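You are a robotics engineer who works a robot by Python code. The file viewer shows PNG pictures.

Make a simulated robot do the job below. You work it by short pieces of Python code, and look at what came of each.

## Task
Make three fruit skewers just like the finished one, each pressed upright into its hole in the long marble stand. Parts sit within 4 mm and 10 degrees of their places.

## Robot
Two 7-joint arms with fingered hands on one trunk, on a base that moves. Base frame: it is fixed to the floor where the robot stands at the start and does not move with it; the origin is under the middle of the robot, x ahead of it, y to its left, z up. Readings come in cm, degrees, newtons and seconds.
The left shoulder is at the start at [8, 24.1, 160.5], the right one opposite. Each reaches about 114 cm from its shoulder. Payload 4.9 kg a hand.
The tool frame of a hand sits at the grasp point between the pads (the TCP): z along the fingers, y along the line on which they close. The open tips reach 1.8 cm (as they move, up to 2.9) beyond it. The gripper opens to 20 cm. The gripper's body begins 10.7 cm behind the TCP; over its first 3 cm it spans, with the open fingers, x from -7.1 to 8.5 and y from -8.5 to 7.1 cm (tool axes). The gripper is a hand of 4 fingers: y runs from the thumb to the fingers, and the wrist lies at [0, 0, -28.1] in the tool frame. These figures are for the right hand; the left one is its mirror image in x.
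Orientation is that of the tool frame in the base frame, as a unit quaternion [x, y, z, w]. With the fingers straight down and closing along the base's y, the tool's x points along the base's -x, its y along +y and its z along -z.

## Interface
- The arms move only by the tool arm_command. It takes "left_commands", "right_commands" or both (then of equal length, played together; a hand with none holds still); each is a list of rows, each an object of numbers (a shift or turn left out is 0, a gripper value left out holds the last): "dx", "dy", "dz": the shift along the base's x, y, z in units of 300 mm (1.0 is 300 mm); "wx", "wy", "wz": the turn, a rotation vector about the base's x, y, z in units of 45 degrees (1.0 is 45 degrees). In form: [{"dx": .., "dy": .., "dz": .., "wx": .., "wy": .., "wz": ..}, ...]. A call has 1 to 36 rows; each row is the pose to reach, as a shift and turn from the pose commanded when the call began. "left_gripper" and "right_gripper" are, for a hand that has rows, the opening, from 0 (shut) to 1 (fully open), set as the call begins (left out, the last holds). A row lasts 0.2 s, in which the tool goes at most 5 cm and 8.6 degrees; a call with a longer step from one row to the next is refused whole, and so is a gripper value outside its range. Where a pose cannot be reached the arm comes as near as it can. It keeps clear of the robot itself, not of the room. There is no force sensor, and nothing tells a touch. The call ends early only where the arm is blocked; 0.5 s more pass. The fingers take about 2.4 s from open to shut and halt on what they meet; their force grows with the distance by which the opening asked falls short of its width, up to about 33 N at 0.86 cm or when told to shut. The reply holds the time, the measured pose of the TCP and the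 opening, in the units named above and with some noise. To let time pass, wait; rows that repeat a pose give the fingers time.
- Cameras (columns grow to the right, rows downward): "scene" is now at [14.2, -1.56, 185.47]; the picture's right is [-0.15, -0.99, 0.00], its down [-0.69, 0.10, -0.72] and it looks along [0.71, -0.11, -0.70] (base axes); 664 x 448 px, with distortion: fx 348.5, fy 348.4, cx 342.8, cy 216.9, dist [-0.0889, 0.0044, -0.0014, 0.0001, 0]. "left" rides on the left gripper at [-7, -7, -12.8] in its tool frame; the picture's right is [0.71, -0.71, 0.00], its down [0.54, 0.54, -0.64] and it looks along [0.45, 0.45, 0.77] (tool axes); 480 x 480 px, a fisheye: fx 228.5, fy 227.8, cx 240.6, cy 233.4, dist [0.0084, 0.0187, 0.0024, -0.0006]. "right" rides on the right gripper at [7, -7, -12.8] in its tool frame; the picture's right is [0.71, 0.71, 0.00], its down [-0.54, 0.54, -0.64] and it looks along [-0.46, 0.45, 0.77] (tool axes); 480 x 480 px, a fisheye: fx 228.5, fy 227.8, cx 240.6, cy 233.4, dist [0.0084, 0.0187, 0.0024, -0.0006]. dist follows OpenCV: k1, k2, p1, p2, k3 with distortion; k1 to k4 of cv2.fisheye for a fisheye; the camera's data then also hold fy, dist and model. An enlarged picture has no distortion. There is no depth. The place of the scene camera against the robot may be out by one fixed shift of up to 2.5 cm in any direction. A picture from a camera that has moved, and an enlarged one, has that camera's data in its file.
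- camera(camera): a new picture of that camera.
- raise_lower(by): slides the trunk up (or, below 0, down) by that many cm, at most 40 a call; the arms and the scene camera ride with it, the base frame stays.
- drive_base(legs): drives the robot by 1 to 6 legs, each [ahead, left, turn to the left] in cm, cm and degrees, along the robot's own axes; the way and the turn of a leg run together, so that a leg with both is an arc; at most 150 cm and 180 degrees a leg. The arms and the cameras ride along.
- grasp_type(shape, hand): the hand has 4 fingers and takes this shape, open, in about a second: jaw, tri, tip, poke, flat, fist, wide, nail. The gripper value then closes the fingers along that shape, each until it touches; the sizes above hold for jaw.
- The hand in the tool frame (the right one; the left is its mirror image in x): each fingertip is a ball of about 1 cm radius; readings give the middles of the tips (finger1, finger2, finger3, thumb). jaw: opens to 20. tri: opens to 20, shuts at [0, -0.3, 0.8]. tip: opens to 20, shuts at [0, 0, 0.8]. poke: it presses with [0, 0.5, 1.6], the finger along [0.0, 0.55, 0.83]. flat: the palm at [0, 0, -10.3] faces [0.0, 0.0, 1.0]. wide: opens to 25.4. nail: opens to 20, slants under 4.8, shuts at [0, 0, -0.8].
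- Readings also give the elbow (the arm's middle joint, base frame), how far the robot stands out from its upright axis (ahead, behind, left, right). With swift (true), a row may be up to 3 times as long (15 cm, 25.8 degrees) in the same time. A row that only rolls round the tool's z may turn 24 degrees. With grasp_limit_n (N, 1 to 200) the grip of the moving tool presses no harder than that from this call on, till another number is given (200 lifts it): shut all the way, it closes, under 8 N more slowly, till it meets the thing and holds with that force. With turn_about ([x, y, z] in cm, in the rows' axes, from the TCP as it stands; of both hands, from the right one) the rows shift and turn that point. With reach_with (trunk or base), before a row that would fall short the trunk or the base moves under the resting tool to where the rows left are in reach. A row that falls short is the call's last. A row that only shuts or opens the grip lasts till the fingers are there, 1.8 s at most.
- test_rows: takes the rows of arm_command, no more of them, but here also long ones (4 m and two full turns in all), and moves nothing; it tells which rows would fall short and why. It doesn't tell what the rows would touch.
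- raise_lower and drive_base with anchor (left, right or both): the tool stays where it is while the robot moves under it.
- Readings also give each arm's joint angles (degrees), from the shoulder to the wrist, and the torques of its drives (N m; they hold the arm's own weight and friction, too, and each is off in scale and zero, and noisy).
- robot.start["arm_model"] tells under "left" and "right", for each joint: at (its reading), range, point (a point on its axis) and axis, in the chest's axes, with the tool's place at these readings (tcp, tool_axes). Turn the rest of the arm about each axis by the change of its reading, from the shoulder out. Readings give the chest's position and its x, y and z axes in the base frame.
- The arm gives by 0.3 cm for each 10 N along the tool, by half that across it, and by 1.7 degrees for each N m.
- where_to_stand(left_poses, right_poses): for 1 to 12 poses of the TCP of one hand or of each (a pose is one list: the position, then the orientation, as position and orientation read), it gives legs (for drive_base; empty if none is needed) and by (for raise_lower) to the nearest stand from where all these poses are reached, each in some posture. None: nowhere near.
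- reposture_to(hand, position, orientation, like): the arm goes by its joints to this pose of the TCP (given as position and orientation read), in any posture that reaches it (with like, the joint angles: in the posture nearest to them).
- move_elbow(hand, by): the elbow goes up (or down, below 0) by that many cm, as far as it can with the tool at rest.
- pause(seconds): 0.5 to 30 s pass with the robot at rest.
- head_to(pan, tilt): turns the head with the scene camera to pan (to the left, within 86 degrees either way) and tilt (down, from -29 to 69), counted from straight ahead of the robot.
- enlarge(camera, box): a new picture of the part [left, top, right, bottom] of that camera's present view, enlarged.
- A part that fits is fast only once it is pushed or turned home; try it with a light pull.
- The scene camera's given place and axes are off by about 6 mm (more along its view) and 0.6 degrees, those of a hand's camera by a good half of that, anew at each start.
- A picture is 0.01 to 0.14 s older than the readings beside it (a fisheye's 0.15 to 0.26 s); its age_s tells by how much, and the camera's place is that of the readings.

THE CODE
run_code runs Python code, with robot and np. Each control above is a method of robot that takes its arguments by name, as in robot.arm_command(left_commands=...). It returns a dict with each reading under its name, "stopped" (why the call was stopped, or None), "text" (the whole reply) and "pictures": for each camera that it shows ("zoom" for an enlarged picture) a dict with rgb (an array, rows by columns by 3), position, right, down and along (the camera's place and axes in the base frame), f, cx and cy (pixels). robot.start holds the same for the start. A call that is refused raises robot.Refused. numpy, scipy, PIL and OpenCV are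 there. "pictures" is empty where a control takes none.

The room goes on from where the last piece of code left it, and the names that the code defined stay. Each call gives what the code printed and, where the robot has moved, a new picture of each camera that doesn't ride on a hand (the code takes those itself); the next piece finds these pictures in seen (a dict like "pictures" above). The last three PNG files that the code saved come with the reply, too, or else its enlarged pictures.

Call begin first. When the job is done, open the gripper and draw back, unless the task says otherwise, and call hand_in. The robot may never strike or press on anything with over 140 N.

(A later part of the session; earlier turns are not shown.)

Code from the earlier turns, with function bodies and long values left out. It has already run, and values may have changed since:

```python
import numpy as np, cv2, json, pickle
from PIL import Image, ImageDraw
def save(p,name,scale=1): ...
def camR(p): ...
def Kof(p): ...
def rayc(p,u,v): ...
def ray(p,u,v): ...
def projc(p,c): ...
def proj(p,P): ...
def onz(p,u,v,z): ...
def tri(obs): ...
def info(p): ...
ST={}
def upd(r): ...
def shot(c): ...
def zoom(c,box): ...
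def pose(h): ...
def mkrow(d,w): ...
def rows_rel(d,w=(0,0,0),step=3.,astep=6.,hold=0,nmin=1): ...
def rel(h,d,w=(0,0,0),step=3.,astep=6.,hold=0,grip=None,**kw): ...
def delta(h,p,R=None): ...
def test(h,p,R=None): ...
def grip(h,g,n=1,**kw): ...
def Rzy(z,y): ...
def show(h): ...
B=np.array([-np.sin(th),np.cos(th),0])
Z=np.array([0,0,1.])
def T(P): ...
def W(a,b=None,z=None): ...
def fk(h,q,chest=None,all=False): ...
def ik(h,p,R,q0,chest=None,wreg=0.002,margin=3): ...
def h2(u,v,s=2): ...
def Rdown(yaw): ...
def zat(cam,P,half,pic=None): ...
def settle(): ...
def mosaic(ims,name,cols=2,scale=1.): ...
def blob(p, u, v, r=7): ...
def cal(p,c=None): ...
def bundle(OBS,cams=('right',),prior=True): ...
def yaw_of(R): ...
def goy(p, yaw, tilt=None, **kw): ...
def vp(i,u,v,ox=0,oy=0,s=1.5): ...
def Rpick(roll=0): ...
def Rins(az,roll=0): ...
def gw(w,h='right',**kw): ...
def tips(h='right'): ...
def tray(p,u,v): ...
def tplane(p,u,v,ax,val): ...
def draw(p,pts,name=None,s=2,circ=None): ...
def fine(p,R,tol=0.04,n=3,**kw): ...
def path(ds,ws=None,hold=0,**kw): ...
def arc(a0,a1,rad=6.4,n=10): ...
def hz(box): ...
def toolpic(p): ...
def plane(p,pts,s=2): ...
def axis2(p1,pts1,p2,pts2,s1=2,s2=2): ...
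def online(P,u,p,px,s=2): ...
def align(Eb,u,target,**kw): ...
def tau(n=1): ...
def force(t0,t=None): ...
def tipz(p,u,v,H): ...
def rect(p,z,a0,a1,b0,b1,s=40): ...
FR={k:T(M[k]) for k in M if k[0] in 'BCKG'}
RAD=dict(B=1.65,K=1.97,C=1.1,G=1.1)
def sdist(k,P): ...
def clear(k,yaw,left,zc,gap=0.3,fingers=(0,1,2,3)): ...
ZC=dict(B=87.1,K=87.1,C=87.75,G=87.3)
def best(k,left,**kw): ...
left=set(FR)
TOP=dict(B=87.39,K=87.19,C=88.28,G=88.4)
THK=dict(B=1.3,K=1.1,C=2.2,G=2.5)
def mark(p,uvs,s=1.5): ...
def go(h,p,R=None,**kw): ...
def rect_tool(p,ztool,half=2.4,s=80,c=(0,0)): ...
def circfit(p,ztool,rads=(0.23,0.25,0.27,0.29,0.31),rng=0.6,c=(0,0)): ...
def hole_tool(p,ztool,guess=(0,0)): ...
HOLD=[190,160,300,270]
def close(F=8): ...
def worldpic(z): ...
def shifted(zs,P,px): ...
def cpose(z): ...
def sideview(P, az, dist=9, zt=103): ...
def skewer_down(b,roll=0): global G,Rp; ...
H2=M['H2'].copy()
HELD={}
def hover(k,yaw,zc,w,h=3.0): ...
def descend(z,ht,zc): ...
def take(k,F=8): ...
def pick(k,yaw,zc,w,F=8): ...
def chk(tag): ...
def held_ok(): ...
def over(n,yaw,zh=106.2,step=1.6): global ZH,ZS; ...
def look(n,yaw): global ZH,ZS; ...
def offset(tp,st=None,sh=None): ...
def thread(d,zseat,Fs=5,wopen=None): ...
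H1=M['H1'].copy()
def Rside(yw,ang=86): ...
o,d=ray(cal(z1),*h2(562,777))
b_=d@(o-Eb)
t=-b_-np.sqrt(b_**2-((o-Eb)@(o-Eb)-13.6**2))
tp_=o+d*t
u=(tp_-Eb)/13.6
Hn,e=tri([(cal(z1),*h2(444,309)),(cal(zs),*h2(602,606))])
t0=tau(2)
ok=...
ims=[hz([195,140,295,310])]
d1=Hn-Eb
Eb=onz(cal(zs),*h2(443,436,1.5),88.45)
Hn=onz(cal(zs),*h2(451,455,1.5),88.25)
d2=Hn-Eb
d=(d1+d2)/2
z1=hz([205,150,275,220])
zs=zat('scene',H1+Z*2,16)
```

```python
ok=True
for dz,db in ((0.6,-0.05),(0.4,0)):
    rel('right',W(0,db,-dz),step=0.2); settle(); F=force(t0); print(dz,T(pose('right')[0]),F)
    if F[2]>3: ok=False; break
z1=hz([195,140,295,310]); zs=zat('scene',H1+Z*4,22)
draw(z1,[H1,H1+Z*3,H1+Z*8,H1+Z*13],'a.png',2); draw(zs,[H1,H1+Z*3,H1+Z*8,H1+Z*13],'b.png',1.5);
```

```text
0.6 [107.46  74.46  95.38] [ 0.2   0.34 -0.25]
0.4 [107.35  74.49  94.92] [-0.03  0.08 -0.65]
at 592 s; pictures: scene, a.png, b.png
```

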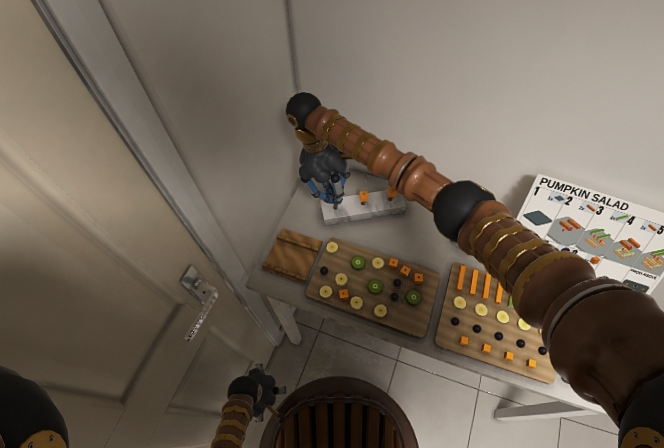

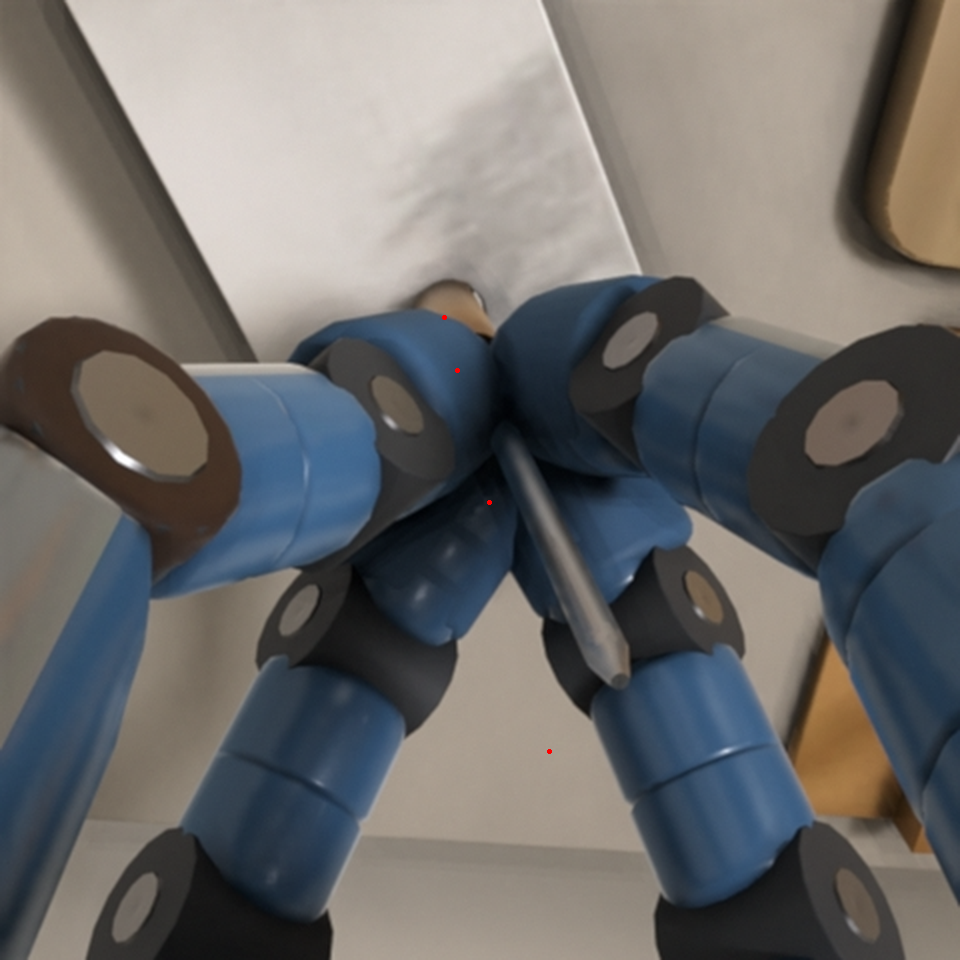

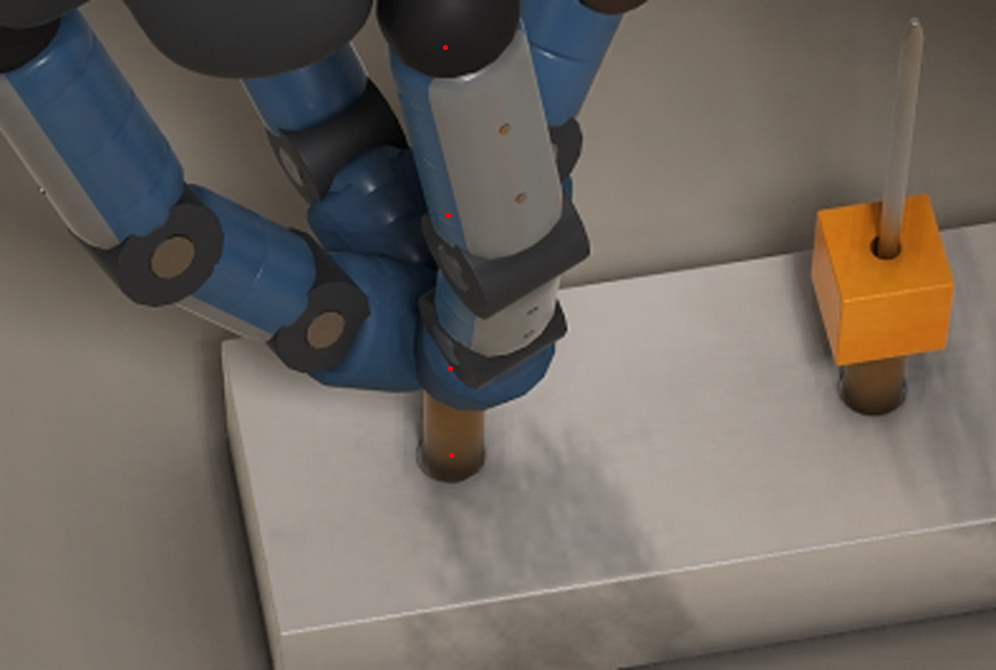

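```python
tp_=onz(cal(z1),*h2(619,681),101.15); H1p=onz(cal(z1),*h2(450,315),88.25); off=tp_-H1p; off[2]=0; print(T(off))
rel('right',-off*0.42-Z*0.35,step=0.12); settle(); print(T(pose('right')[0]),force(t0))
rel('right',-Z*0.6,step=0.15); settle(); print(T(pose('right')[0]),force(t0))
ims=[hz([195,140,295,320])]
for i in range(14):
    rel('right',-Z*0.3,step=0.15); settle(); F=force(t0); print(i,T(pose('right')[0]),'F',F,ST['right_width'])
    if F[2]>19 or pose('right')[0][2]<92.0: break
ims.append(hz([195,140,295,320])); mosaic(ims,'a.png',2,1.5); zs=zat('scene',H1+Z*4,22); save(zs,'b.png',1.5)
```

```text
[-0.4  -0.61  0.  ]
[107.57  74.75  94.76] [-0.12  0.07  0.03]
[107.63  74.65  94.16] [-0.22  0.01  0.07]
0 [107.57  74.77  93.8 ] F [-2.32 -0.34  2.02] 0.24
1 [107.65  74.65  93.72] F [-1.71 -2.36  5.85] 0.24
2 [107.64  74.87  93.59] F [-5.48 -3.45  8.96] 0.24
3 [107.65  74.75  93.26] F [-4.1  -1.84  9.86] 0.24
4 [107.64  74.76  92.97] F [-4.93 -3.18  9.42] 0.24
5 [107.56  74.76  92.58] F [-3.15 -2.57  9.52] 0.27
6 [107.7   74.81  92.46] F [-3.3  -2.99 10.29] 0.27
7 [107.6   74.83  92.4 ] F [-4.83 -2.43 15.61] 0.29
8 [107.6   74.86  92.37] F [-6.   -3.59 20.12] 0.3
at 606 s; pictures: scene, a.png, b.png
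```

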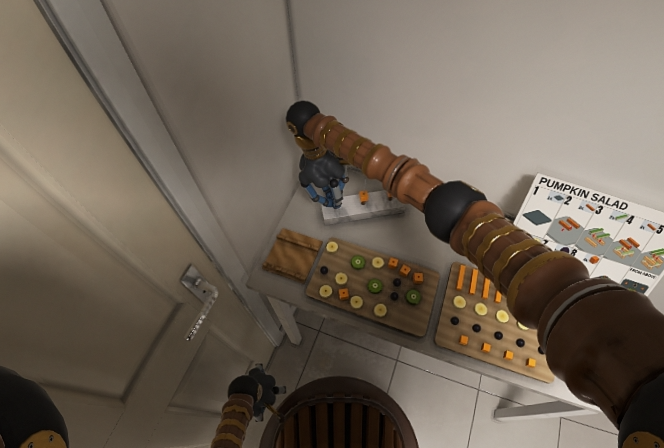

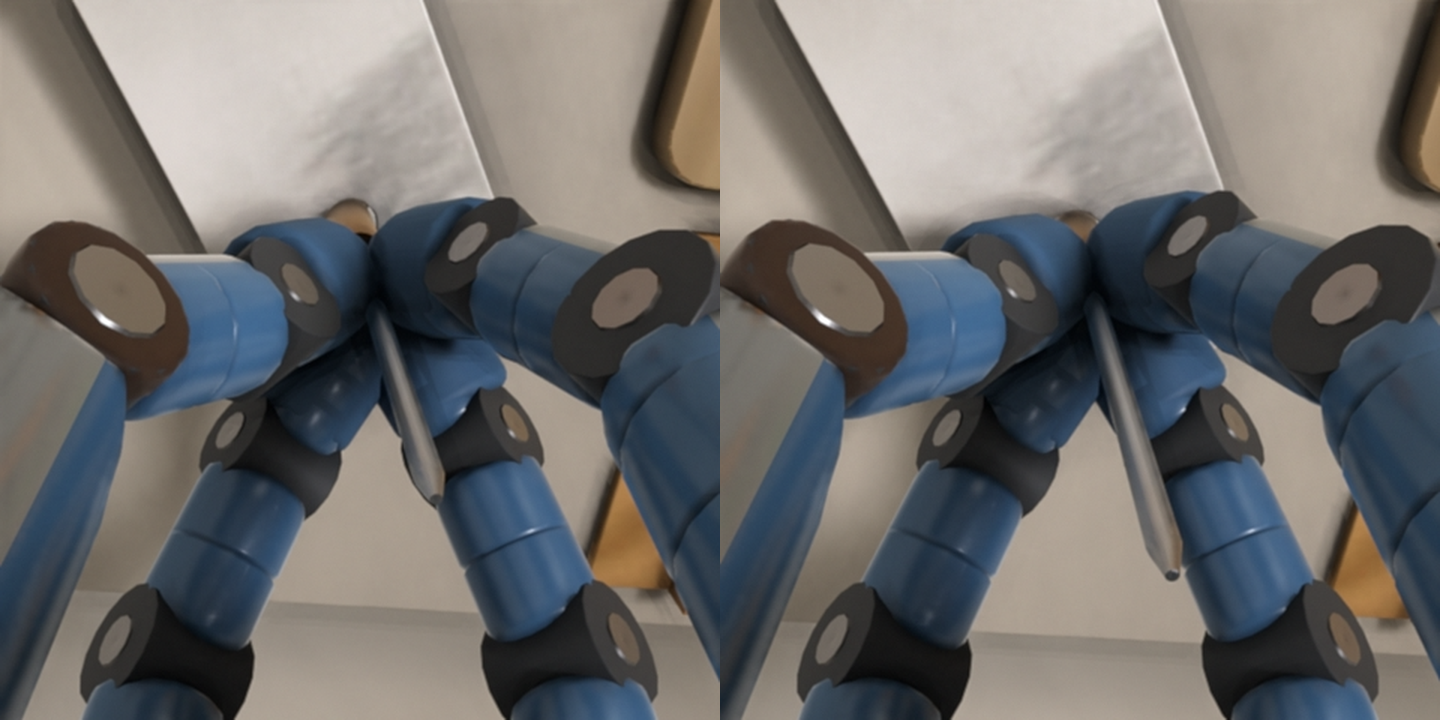

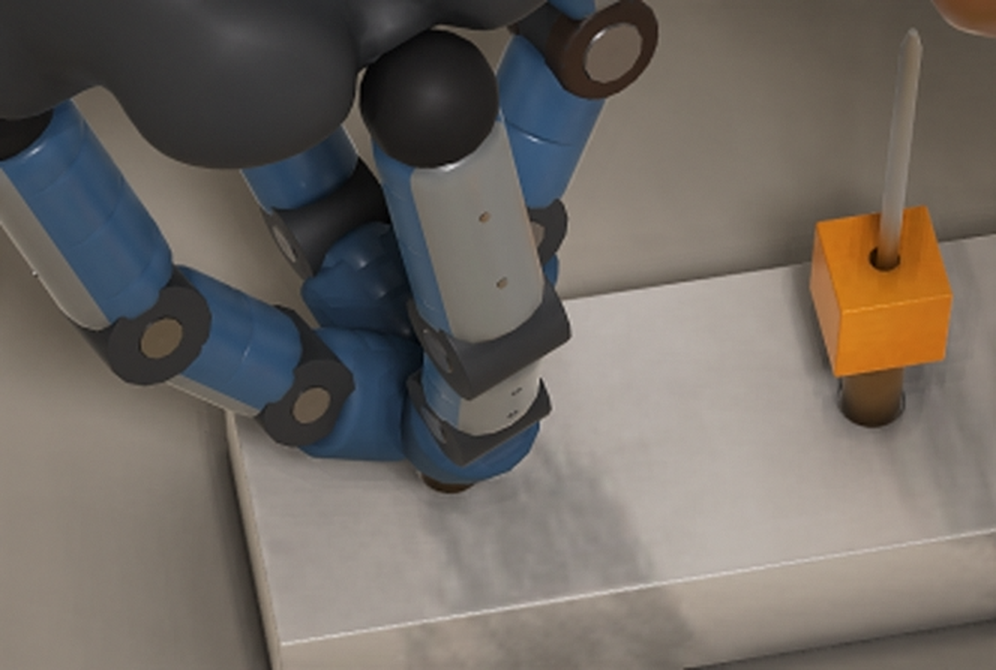

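```python
rel('right',Z*0.75,step=0.2); settle(); print(force(t0))
gw(4.5,grasp_limit_n=200); rel('right',Z*12.5,step=2)
go('right',W(102,70,106),Rdown(20),grip=0.6,astep=8)
goy(W(103.5,62,106),-14); settle(); va=zat('right',H2+Z*5,95); save(va,'a.png',2)
go('right',W(97,62,104),Rdown(0)); go('right',W(92,66,99),Rdown(0)); settle()
zr=zat('scene',W(90,32,87),50); Image.fromarray(rect(zr,87.3,76,104,14,50,30)).save('b.png')
```

```text
[-3.82 -0.37  6.61]
at 618 s; pictures: scene, a.png, b.png
```

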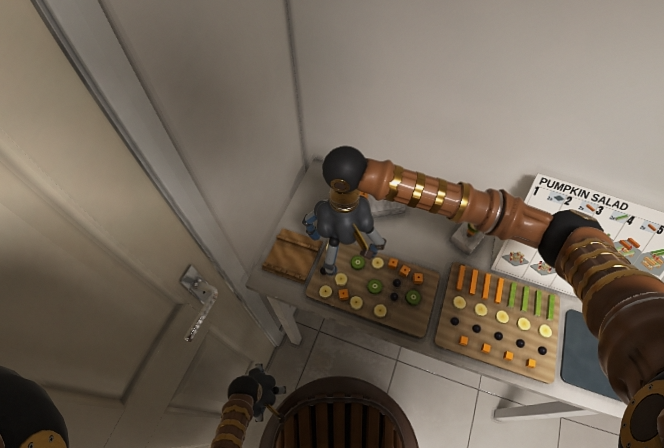

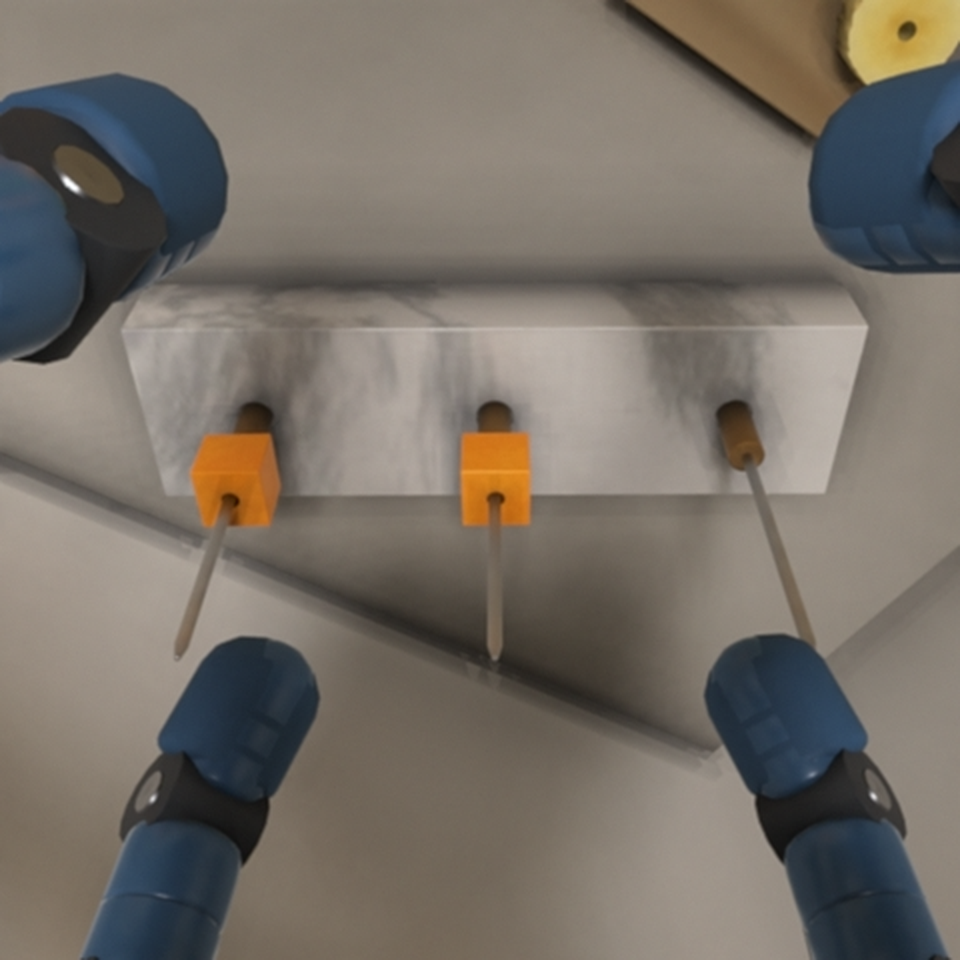

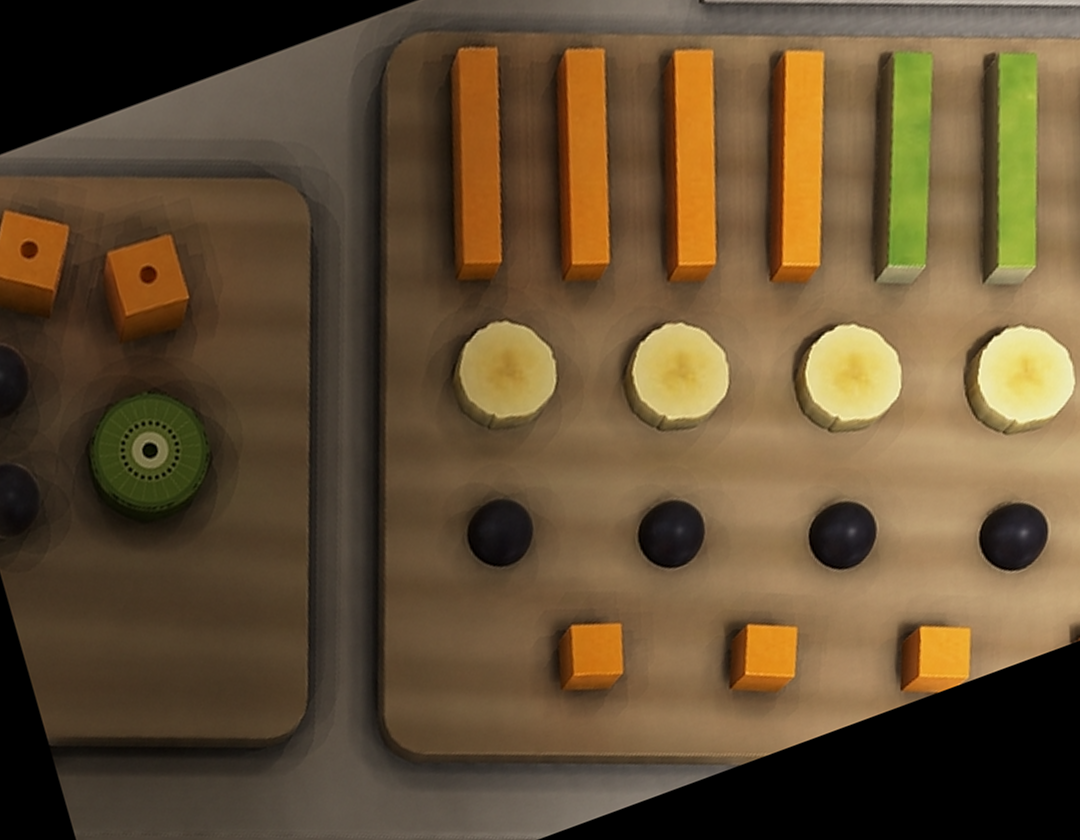

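```python
def touch(maxd=0.6,Fs=2.5):
    t0=tau(2); n=0
    while n*0.1<maxd:
        rel('right',-Z*0.1,step=0.1); settle(); n+=1; F=force(t0)
        if F[2]>Fs: break
    z=hz(HOLD); zz=(pose('right')[0][2]+cpose(z)[0][2])/2; print('touch after',n,'TCP z',round(zz,2),'F',F); return z,zz
z,ht=hover('K1',50,87.3,4.55); assert np.linalg.norm(ht[:2])<0.45
descend(z,ht,87.3); z0,zz=touch(); print(ST['right_fingertips'])
zs=zat('scene',W(FR['K1']),18)
mosaic([z['mark'],z0],'a.png',2,1.5); save(zs,'b.png',1.5)
```

```text
hover K1 [93.62 62.18 91.01] hole in tool [ 0.2  -0.1   3.82] expected [ 0.24 -0.03  3.82] w 4.45
down [93.42 61.93 88.27] F [ 0.3  -0.33  1.58]
touch after 3 TCP z 88.07 F [ 0.31 -0.58  4.75]
[[3.27, 0.02, 0.8], [0.01, 3.18, 0.85], [-3.32, -0.04, 0.86], [-0.06, -3.18, 0.82]]
at 627 s; pictures: scene, a.png, b.png
```

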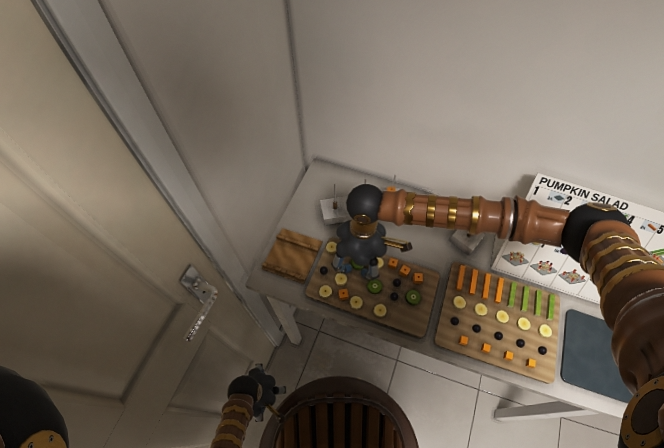

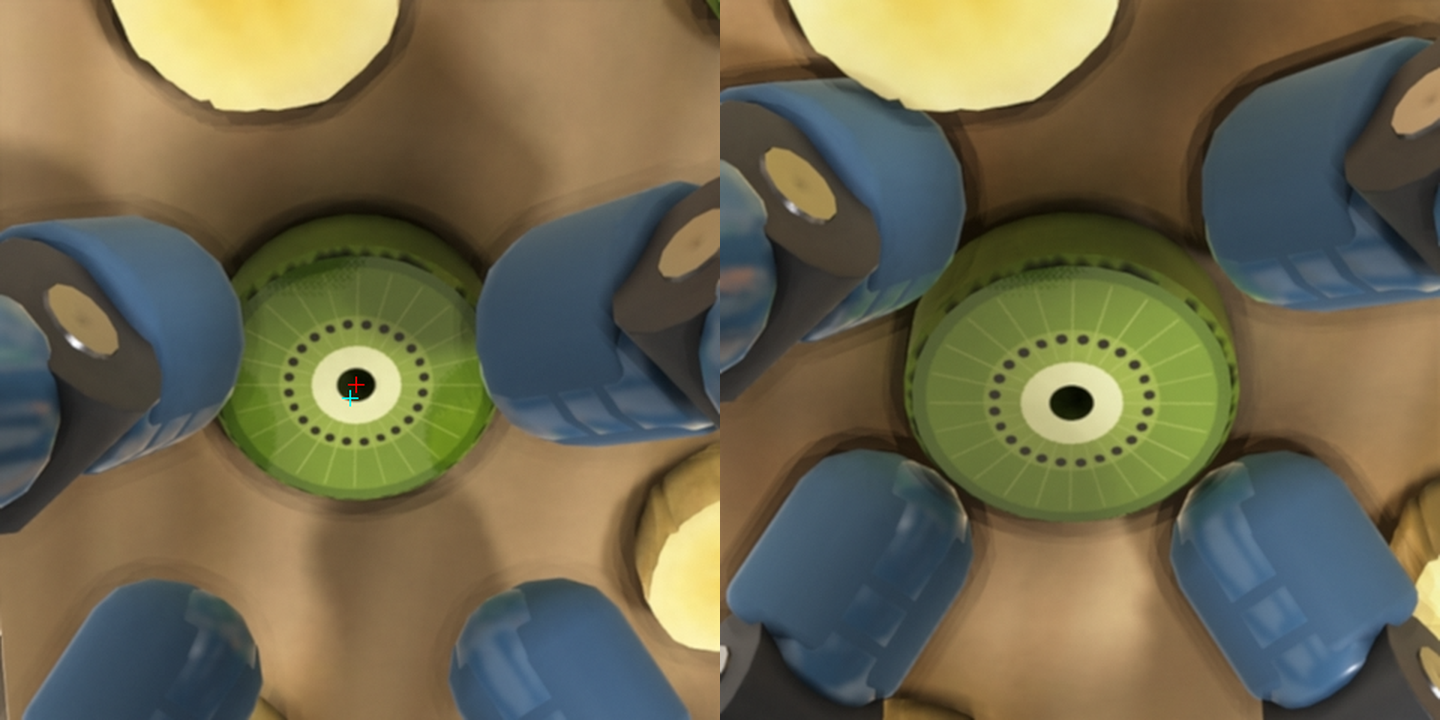

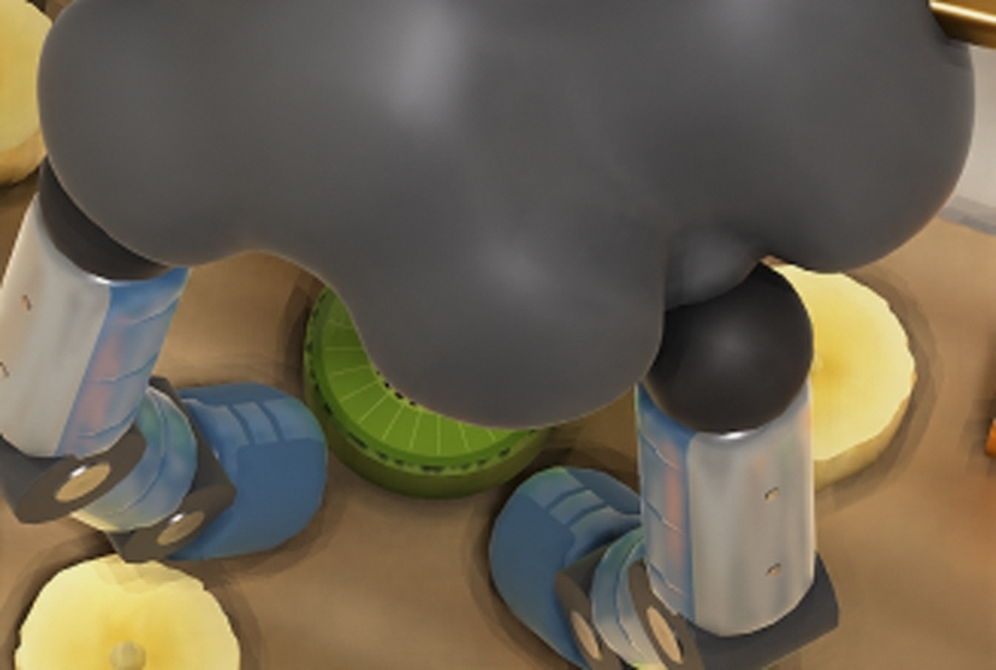

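```python
gw(3.55); settle(); print(ST['right_width'],ST['right_fingertips']); zt=0.9
ims=[chk('closed')]
rel('right',Z*0.9,step=0.15); settle(); ims.append(chk('lift'))
upd(robot.pause(seconds=4)); ims.append(chk('wait'))
mosaic(ims,'a.png',3,1.1)
```

```text
4.02 [[2.56, -0.08, 0.61], [-0.02, 2.58, 0.6], [-2.6, 0.0, 0.66], [0.03, -2.61, 0.57]]
closed [-0.02  0.08  0.9 ] 4.02 [[2.56, -0.08, 0.61], [-0.02, 2.58, 0.6], [-2.6, 0.0, 0.66], [0.03, -2.61, 0.57]]
lift [0.01 0.07 0.9 ] 3.95 [[2.63, -0.01, 0.66], [-0.01, 2.56, 0.7], [-2.76, -0.07, 0.68], [0.03, -2.61, 0.57]]
wait [0.01 0.08 0.9 ] 3.95 [[2.63, -0.01, 0.66], [-0.01, 2.56, 0.7], [-2.61, 0.06, 0.65], [0.03, -2.61, 0.57]]
at 635 s; pictures: scene, a.png
```

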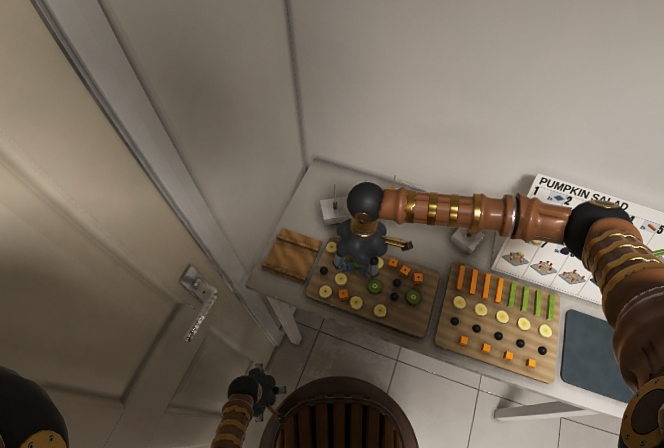

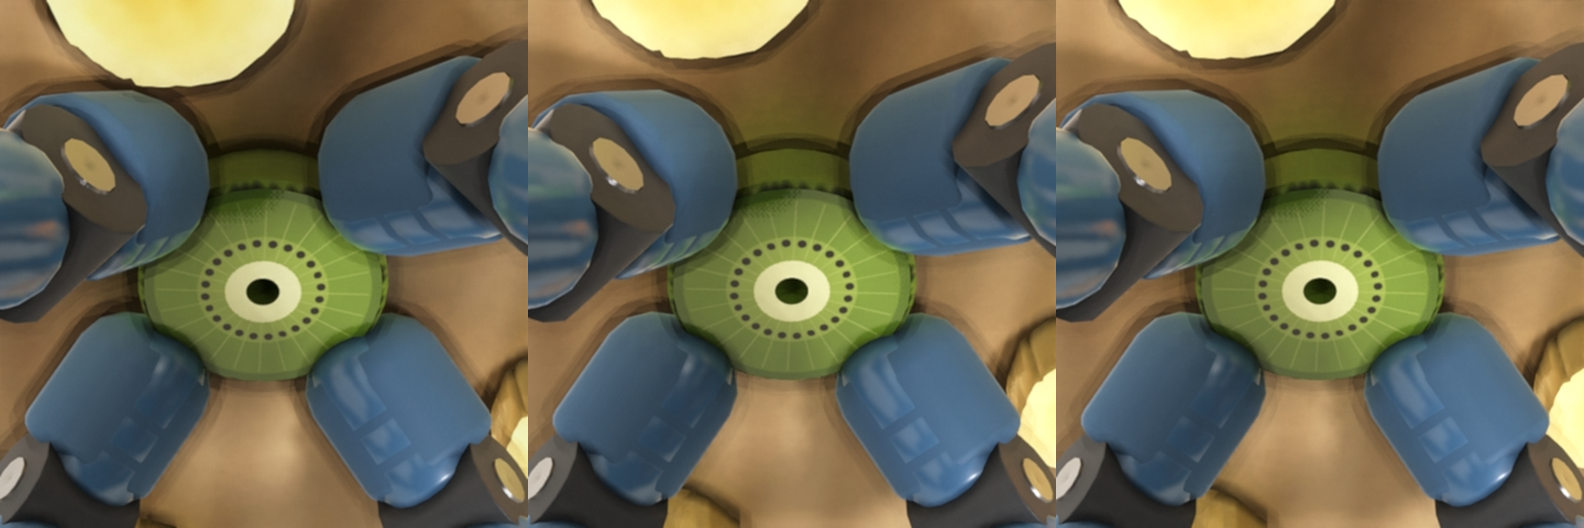

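```python
for i in range(2):
    path([Z*1.5,Z*0.0,Z*1.5,Z*0.0]); settle(); chk('shake')
rel('right',Z*1.8,step=1); 
rel('right',(0,0,0),Z*np.radians(25),astep=8); rel('right',(0,0,0),-Z*np.radians(25),astep=8); settle(); chk('turn')
rel('right',B*4,step=2); rel('right',-B*4,step=2); settle(); chk('side')
rel('right',-Z*1.8,step=1)
for i in range(3): upd(robot.pause(seconds=5)); z=chk('wait')
save(z,'a.png')
```

```text
shake [0.01 0.08 0.9 ] 3.95 [[2.63, -0.01, 0.66], [-0.01, 2.56, 0.7], [-2.61, 0.06, 0.65], [0.03, -2.61, 0.57]]
shake [0.02 0.05 0.9 ] 3.87 [[2.63, -0.01, 0.66], [-0.08, 2.58, 0.61], [-2.67, -0.03, 0.67], [0.07, -2.6, 0.75]]
turn [0.02 0.05 0.9 ] 3.87 [[2.63, -0.01, 0.66], [-0.08, 2.58, 0.61], [-2.67, -0.03, 0.67], [0.07, -2.6, 0.75]]
side [0.03 0.06 0.9 ] 3.9 [[2.63, -0.01, 0.66], [0.1, 2.58, 0.67], [-2.68, -0.05, 0.69], [0.07, -2.6, 0.75]]
wait [0.01 0.08 0.9 ] 3.96 [[2.63, -0.01, 0.66], [0.1, 2.58, 0.67], [-2.5, -0.08, 0.71], [0.0, -2.61, 0.6]]
wait [0.01 0.07 0.9 ] 3.93 [[2.65, 0.01, 0.62], [-0.04, 2.64, 0.68], [-2.75, -0.05, 0.73], [-0.11, -2.58, 0.73]]
wait [0.02 0.06 0.9 ] 3.99 [[2.66, -0.01, 0.74], [-0.04, 2.64, 0.68], [-2.62, -0.02, 0.67], [-0.08, -2.67, 0.62]]
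at 660 s; pictures: scene, a.png
```

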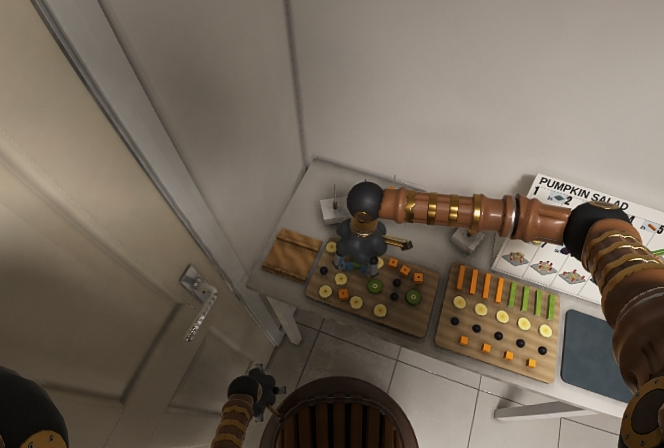

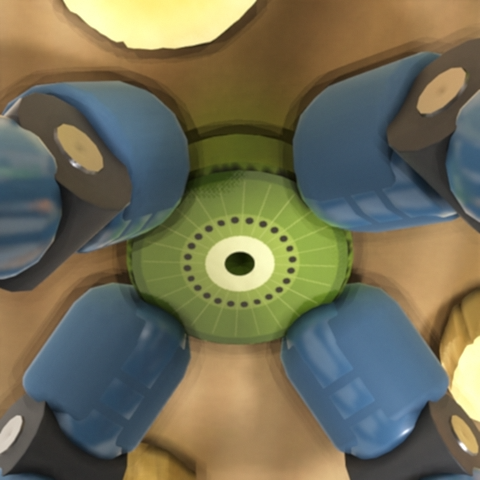

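```python
HELD.update(k='K1',ztop=0.86,zbot=1.96)
rel('right',Z*2.5,step=1); over(3,76,zh=106.2)
```

```text
hole now [ 0.02 -0.03  0.86]
over 3 [115.99  59.29 106.28] w 3.97 tilt [-0.1   0.05  0.36] expected tip px [449.75 520.84]
at 670 s; pictures: scene, b.png, c.png
```

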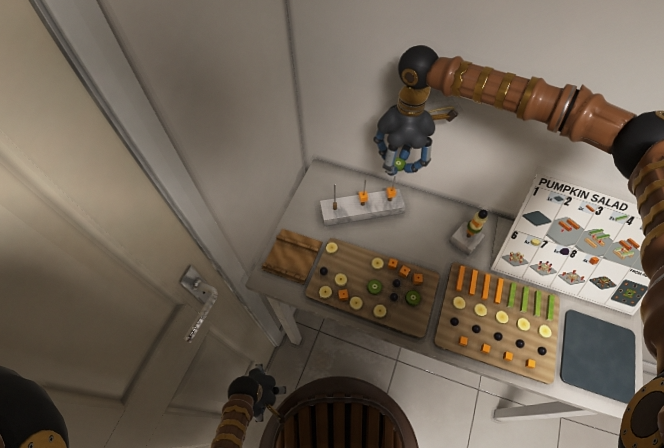

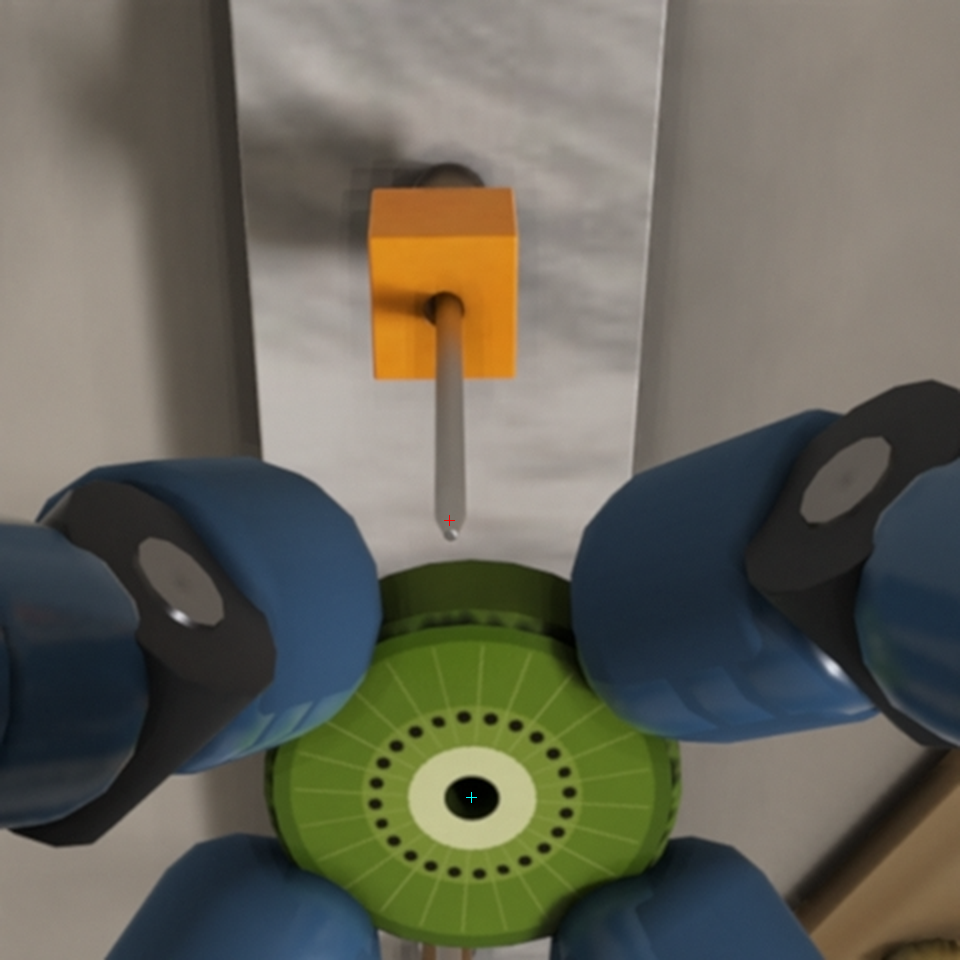

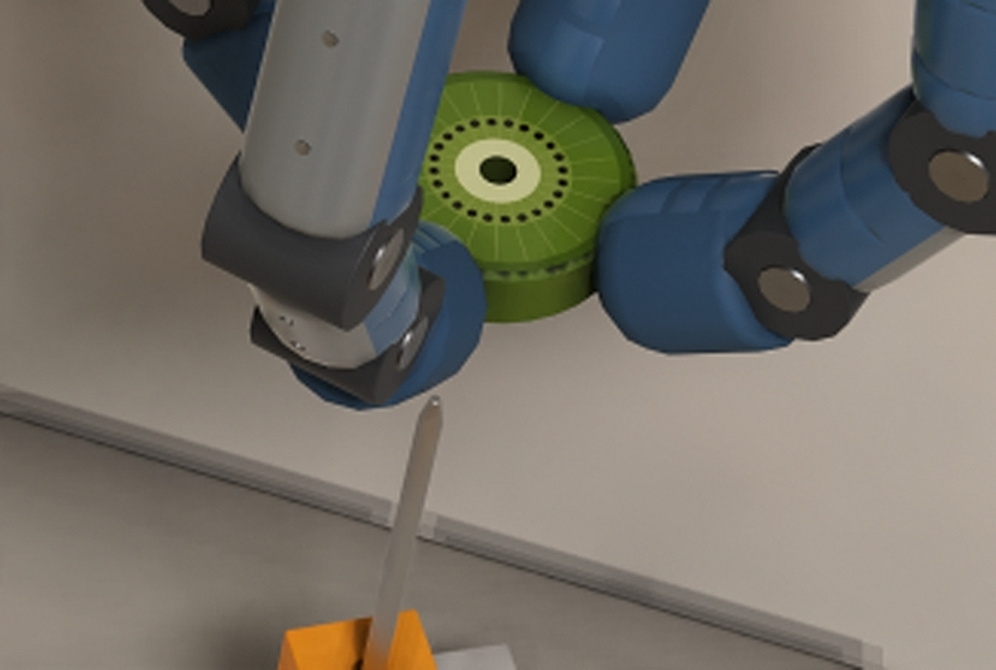

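```python
d=offset((451,534),(435,402),(498,170))
thread(d,92.8,Fs=3)
```

```text
by height [0.04 0.28 0.  ]
by two views [0.08 0.2  0.  ] z 100.0 [0.01 0.01]
seated: bottom at 92.82 wanted 92.8 F [-1.06 -2.03  3.81]
at 693 s; pictures: scene, d.png
```

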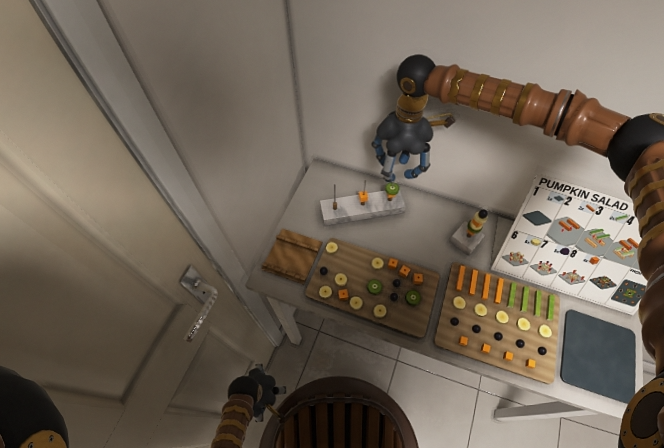

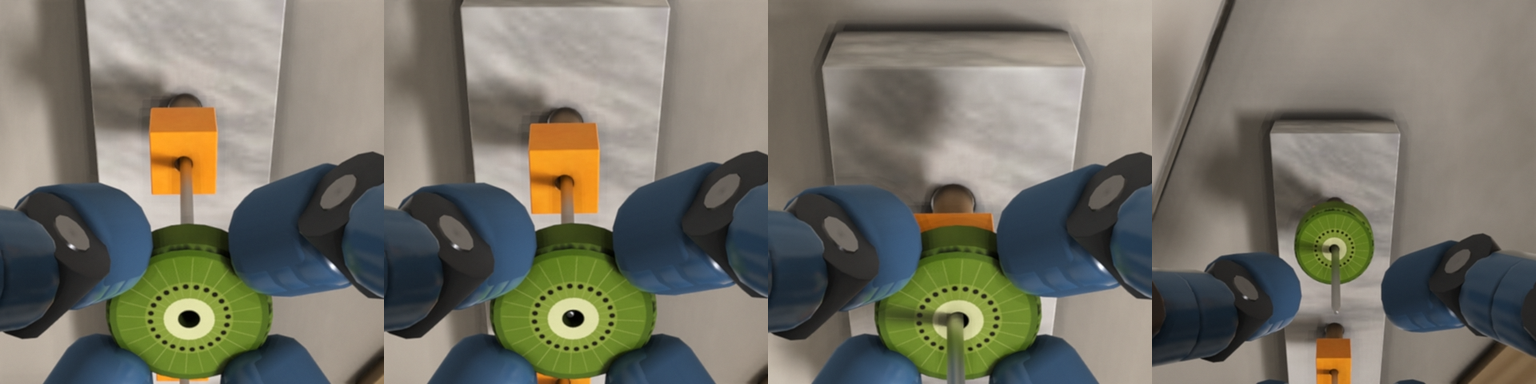

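```python
ZTIP=99.95; left-={'C2','C3','K1'}; ZC.update(B=87.25,K=87.25,C=87.4,G=87.3)
def status():
    for k in sorted(left): print(k,[(round(float(c),2),j,y) for c,j,y in best(k,left)[:2]])
status()
def bestyaw(k,lo=-20,hi=120):
    c=[(c-0.001*abs(y-60),j,y) for c,j,y in best(k,left) if lo<=y<=hi]; c.sort(reverse=True); print(k,c[0]); return c[0][2]
def pickdisc(k,yaw=None):
    yaw=bestyaw(k) if yaw is None else yaw; D=2*RAD[k[0]]
    z,ht=hover(k,yaw,87.35,D+0.6); assert np.linalg.norm(ht[:2])<0.45
    descend(z,ht,87.35); z0,zz=touch(); assert 87.8<zz<88.25
    gw(D-0.38); settle(); zt=TOP['K']-TOP[k[0]]+0.87
    h0=hole_tool(hz(HOLD),zt)[0]; rel('right',Z*0.9,step=0.15); upd(robot.pause(seconds=1.5)); z2=hz(HOLD); h1,b=hole_tool(z2,zt)
    print('closed',h0,'lifted',h1,ST['right_width'],ST['right_fingertips']); mosaic([z['mark'],z0,mark(z2,[(b,'cyan')],1)],'a.png',3,1)
    assert np.linalg.norm(h1-h0)<0.13
    HELD.update(k=k,ztop=zt,zbot=zt+THK[k[0]],ht=h1); left.discard(k); rel('right',Z*2.5,step=1)
pickdisc('K3'); over(2,76)
```

```text
B1 [(3.21, 'G1', -40), (3.2, 'G1', -45)]
B2 [(-0.46, 'B3', 75), (-0.46, 'B3', -15)]
B3 [(-0.09, 'B2', 40), (-0.21, 'B2', 130)]
B4 [(0.38, 'C1', 120), (0.38, 'C1', 30)]
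B5 [(0.52, 'K2', 110), (0.47, 'K2', 125)]
B6 [(0.31, 'C4', -30), (0.3, 'C4', 60)]
C1 [(-0.71, 'B2', 118.7), (-0.78, 'B2', 28.7)]
C4 [(-1.1, 'C5', 90.5), (-1.1, 'C5', 0.5)]
C5 [(-1.1, 'C4', 77), (-1.1, 'C4', -13)]
C6 [(-0.75, 'C5', 105.6), (-0.75, 'C5', 15.6)]
G1 [(0.76, 'B2', -40), (0.69, 'B3', -45)]
G2 [(-0.19, 'C6', 125), (-0.32, 'C4', 35)]
G3 [(-0.06, 'K3', 45), (-0.1, 'B5', 140)]
K2 [(0.37, 'B5', 45), (0.27, 'G3', 100)]
K3 [(0.14, 'G3', 135), (0.14, 'G3', 45)]
K3 (np.float64(0.12047763656863188), 'G3', 45)
hover K3 [89.08 44.85 91.26] hole in tool [-0.04  0.12  4.07] expected [-0.07  0.13  4.07] w 4.56
down [89.01 44.99 88.13] F [ 1.97 -0.3   3.66]
touch after 3 TCP z 88.03 F [-0.06  0.46  2.77]
closed [-0.    0.03  0.87] lifted [-0.    0.03  0.87] 3.91 [[2.53, -0.16, 0.74], [-0.11, 2.64, 0.71], [-2.61, 0.03, 0.69], [0.01, -2.59, 0.69]]
hole now [-0.    0.03  0.87]
over 2 [111.84  66.52 106.23] w 3.93 tilt [0.03 0.12 0.08] expected tip px [464.19 533.24]
at 719 s; pictures: scene, a.png, b.png, c.png
```

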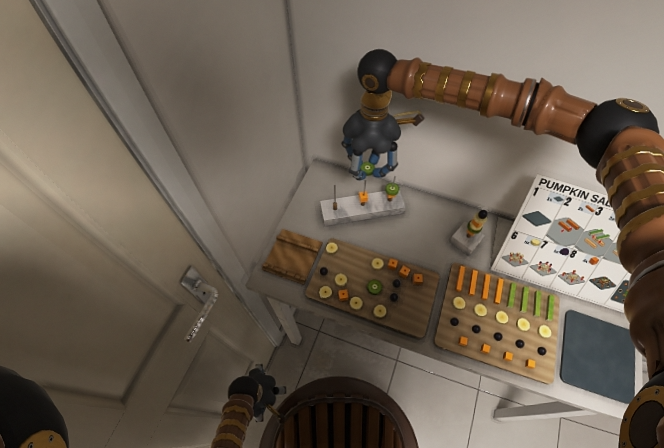

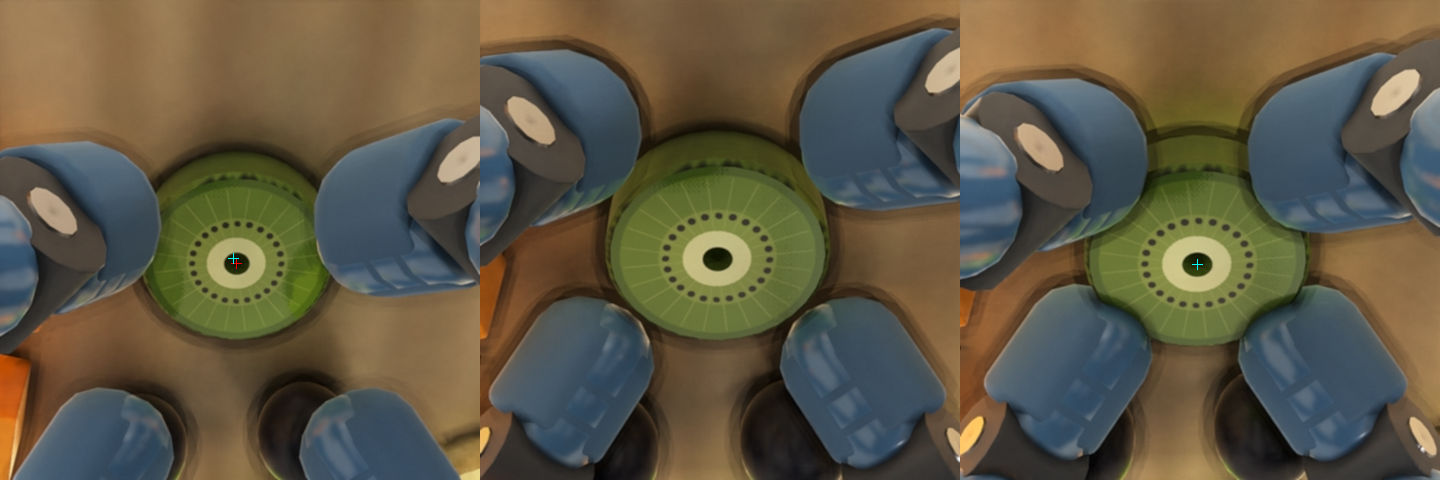

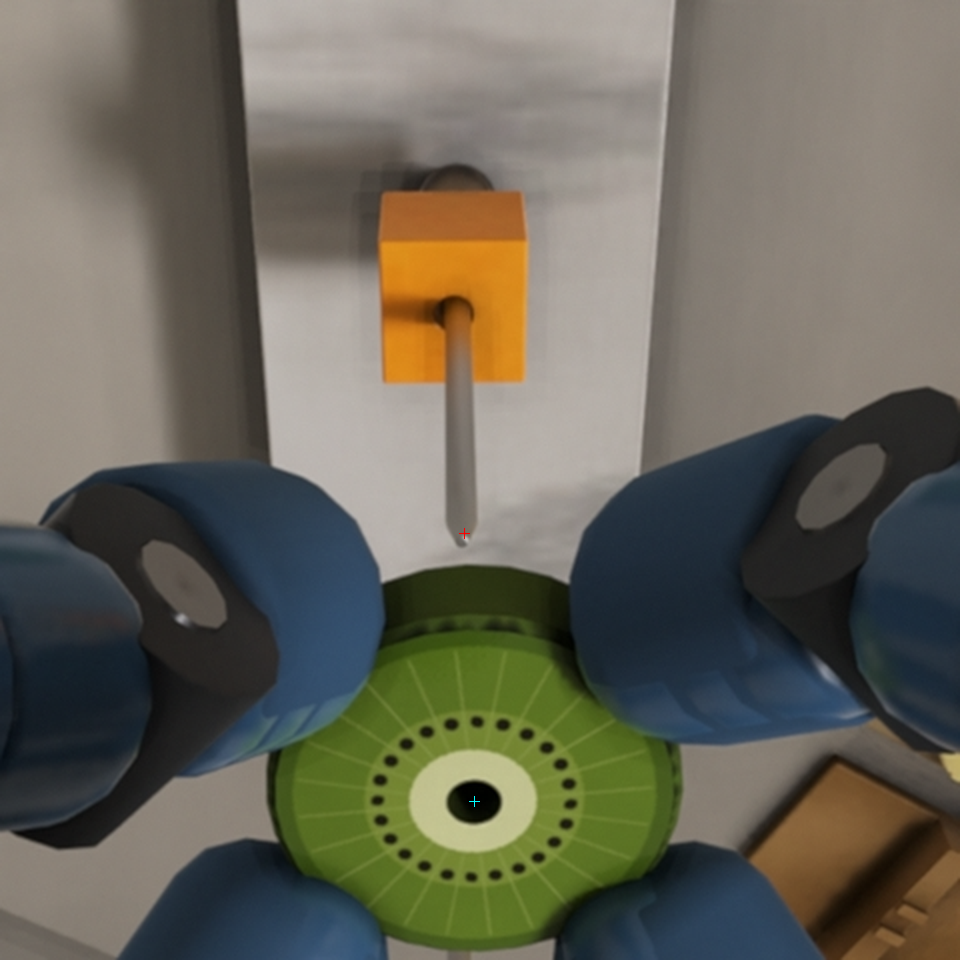

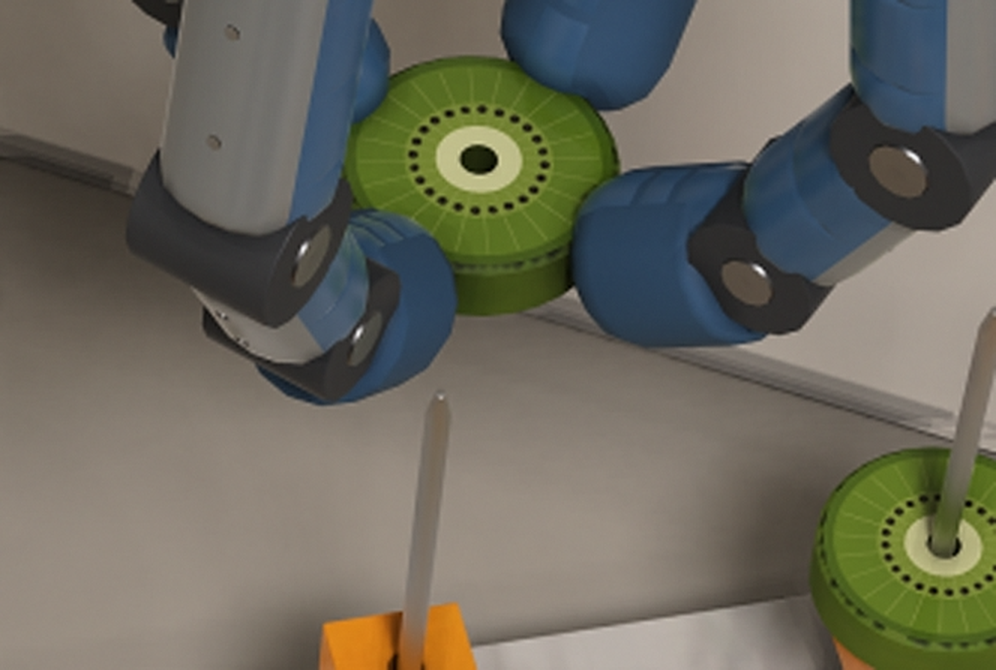

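```python
d=offset((462,541),(441,395),(478,159))
thread(d,92.8,Fs=3)
zsb3=zat('scene',W(89,58,87),47); Image.fromarray(rect(zsb3,88.27,78,100,38,75)).save('a.png')
```

```text
by height [-0.04  0.19  0.  ]
by two views [-0.04  0.18  0.  ] z 99.96 [0.01 0.01]
seated: bottom at 92.94 wanted 92.8 F [-0.74 -0.6   3.37]
at 741 s; pictures: scene, d.png, a.png
```

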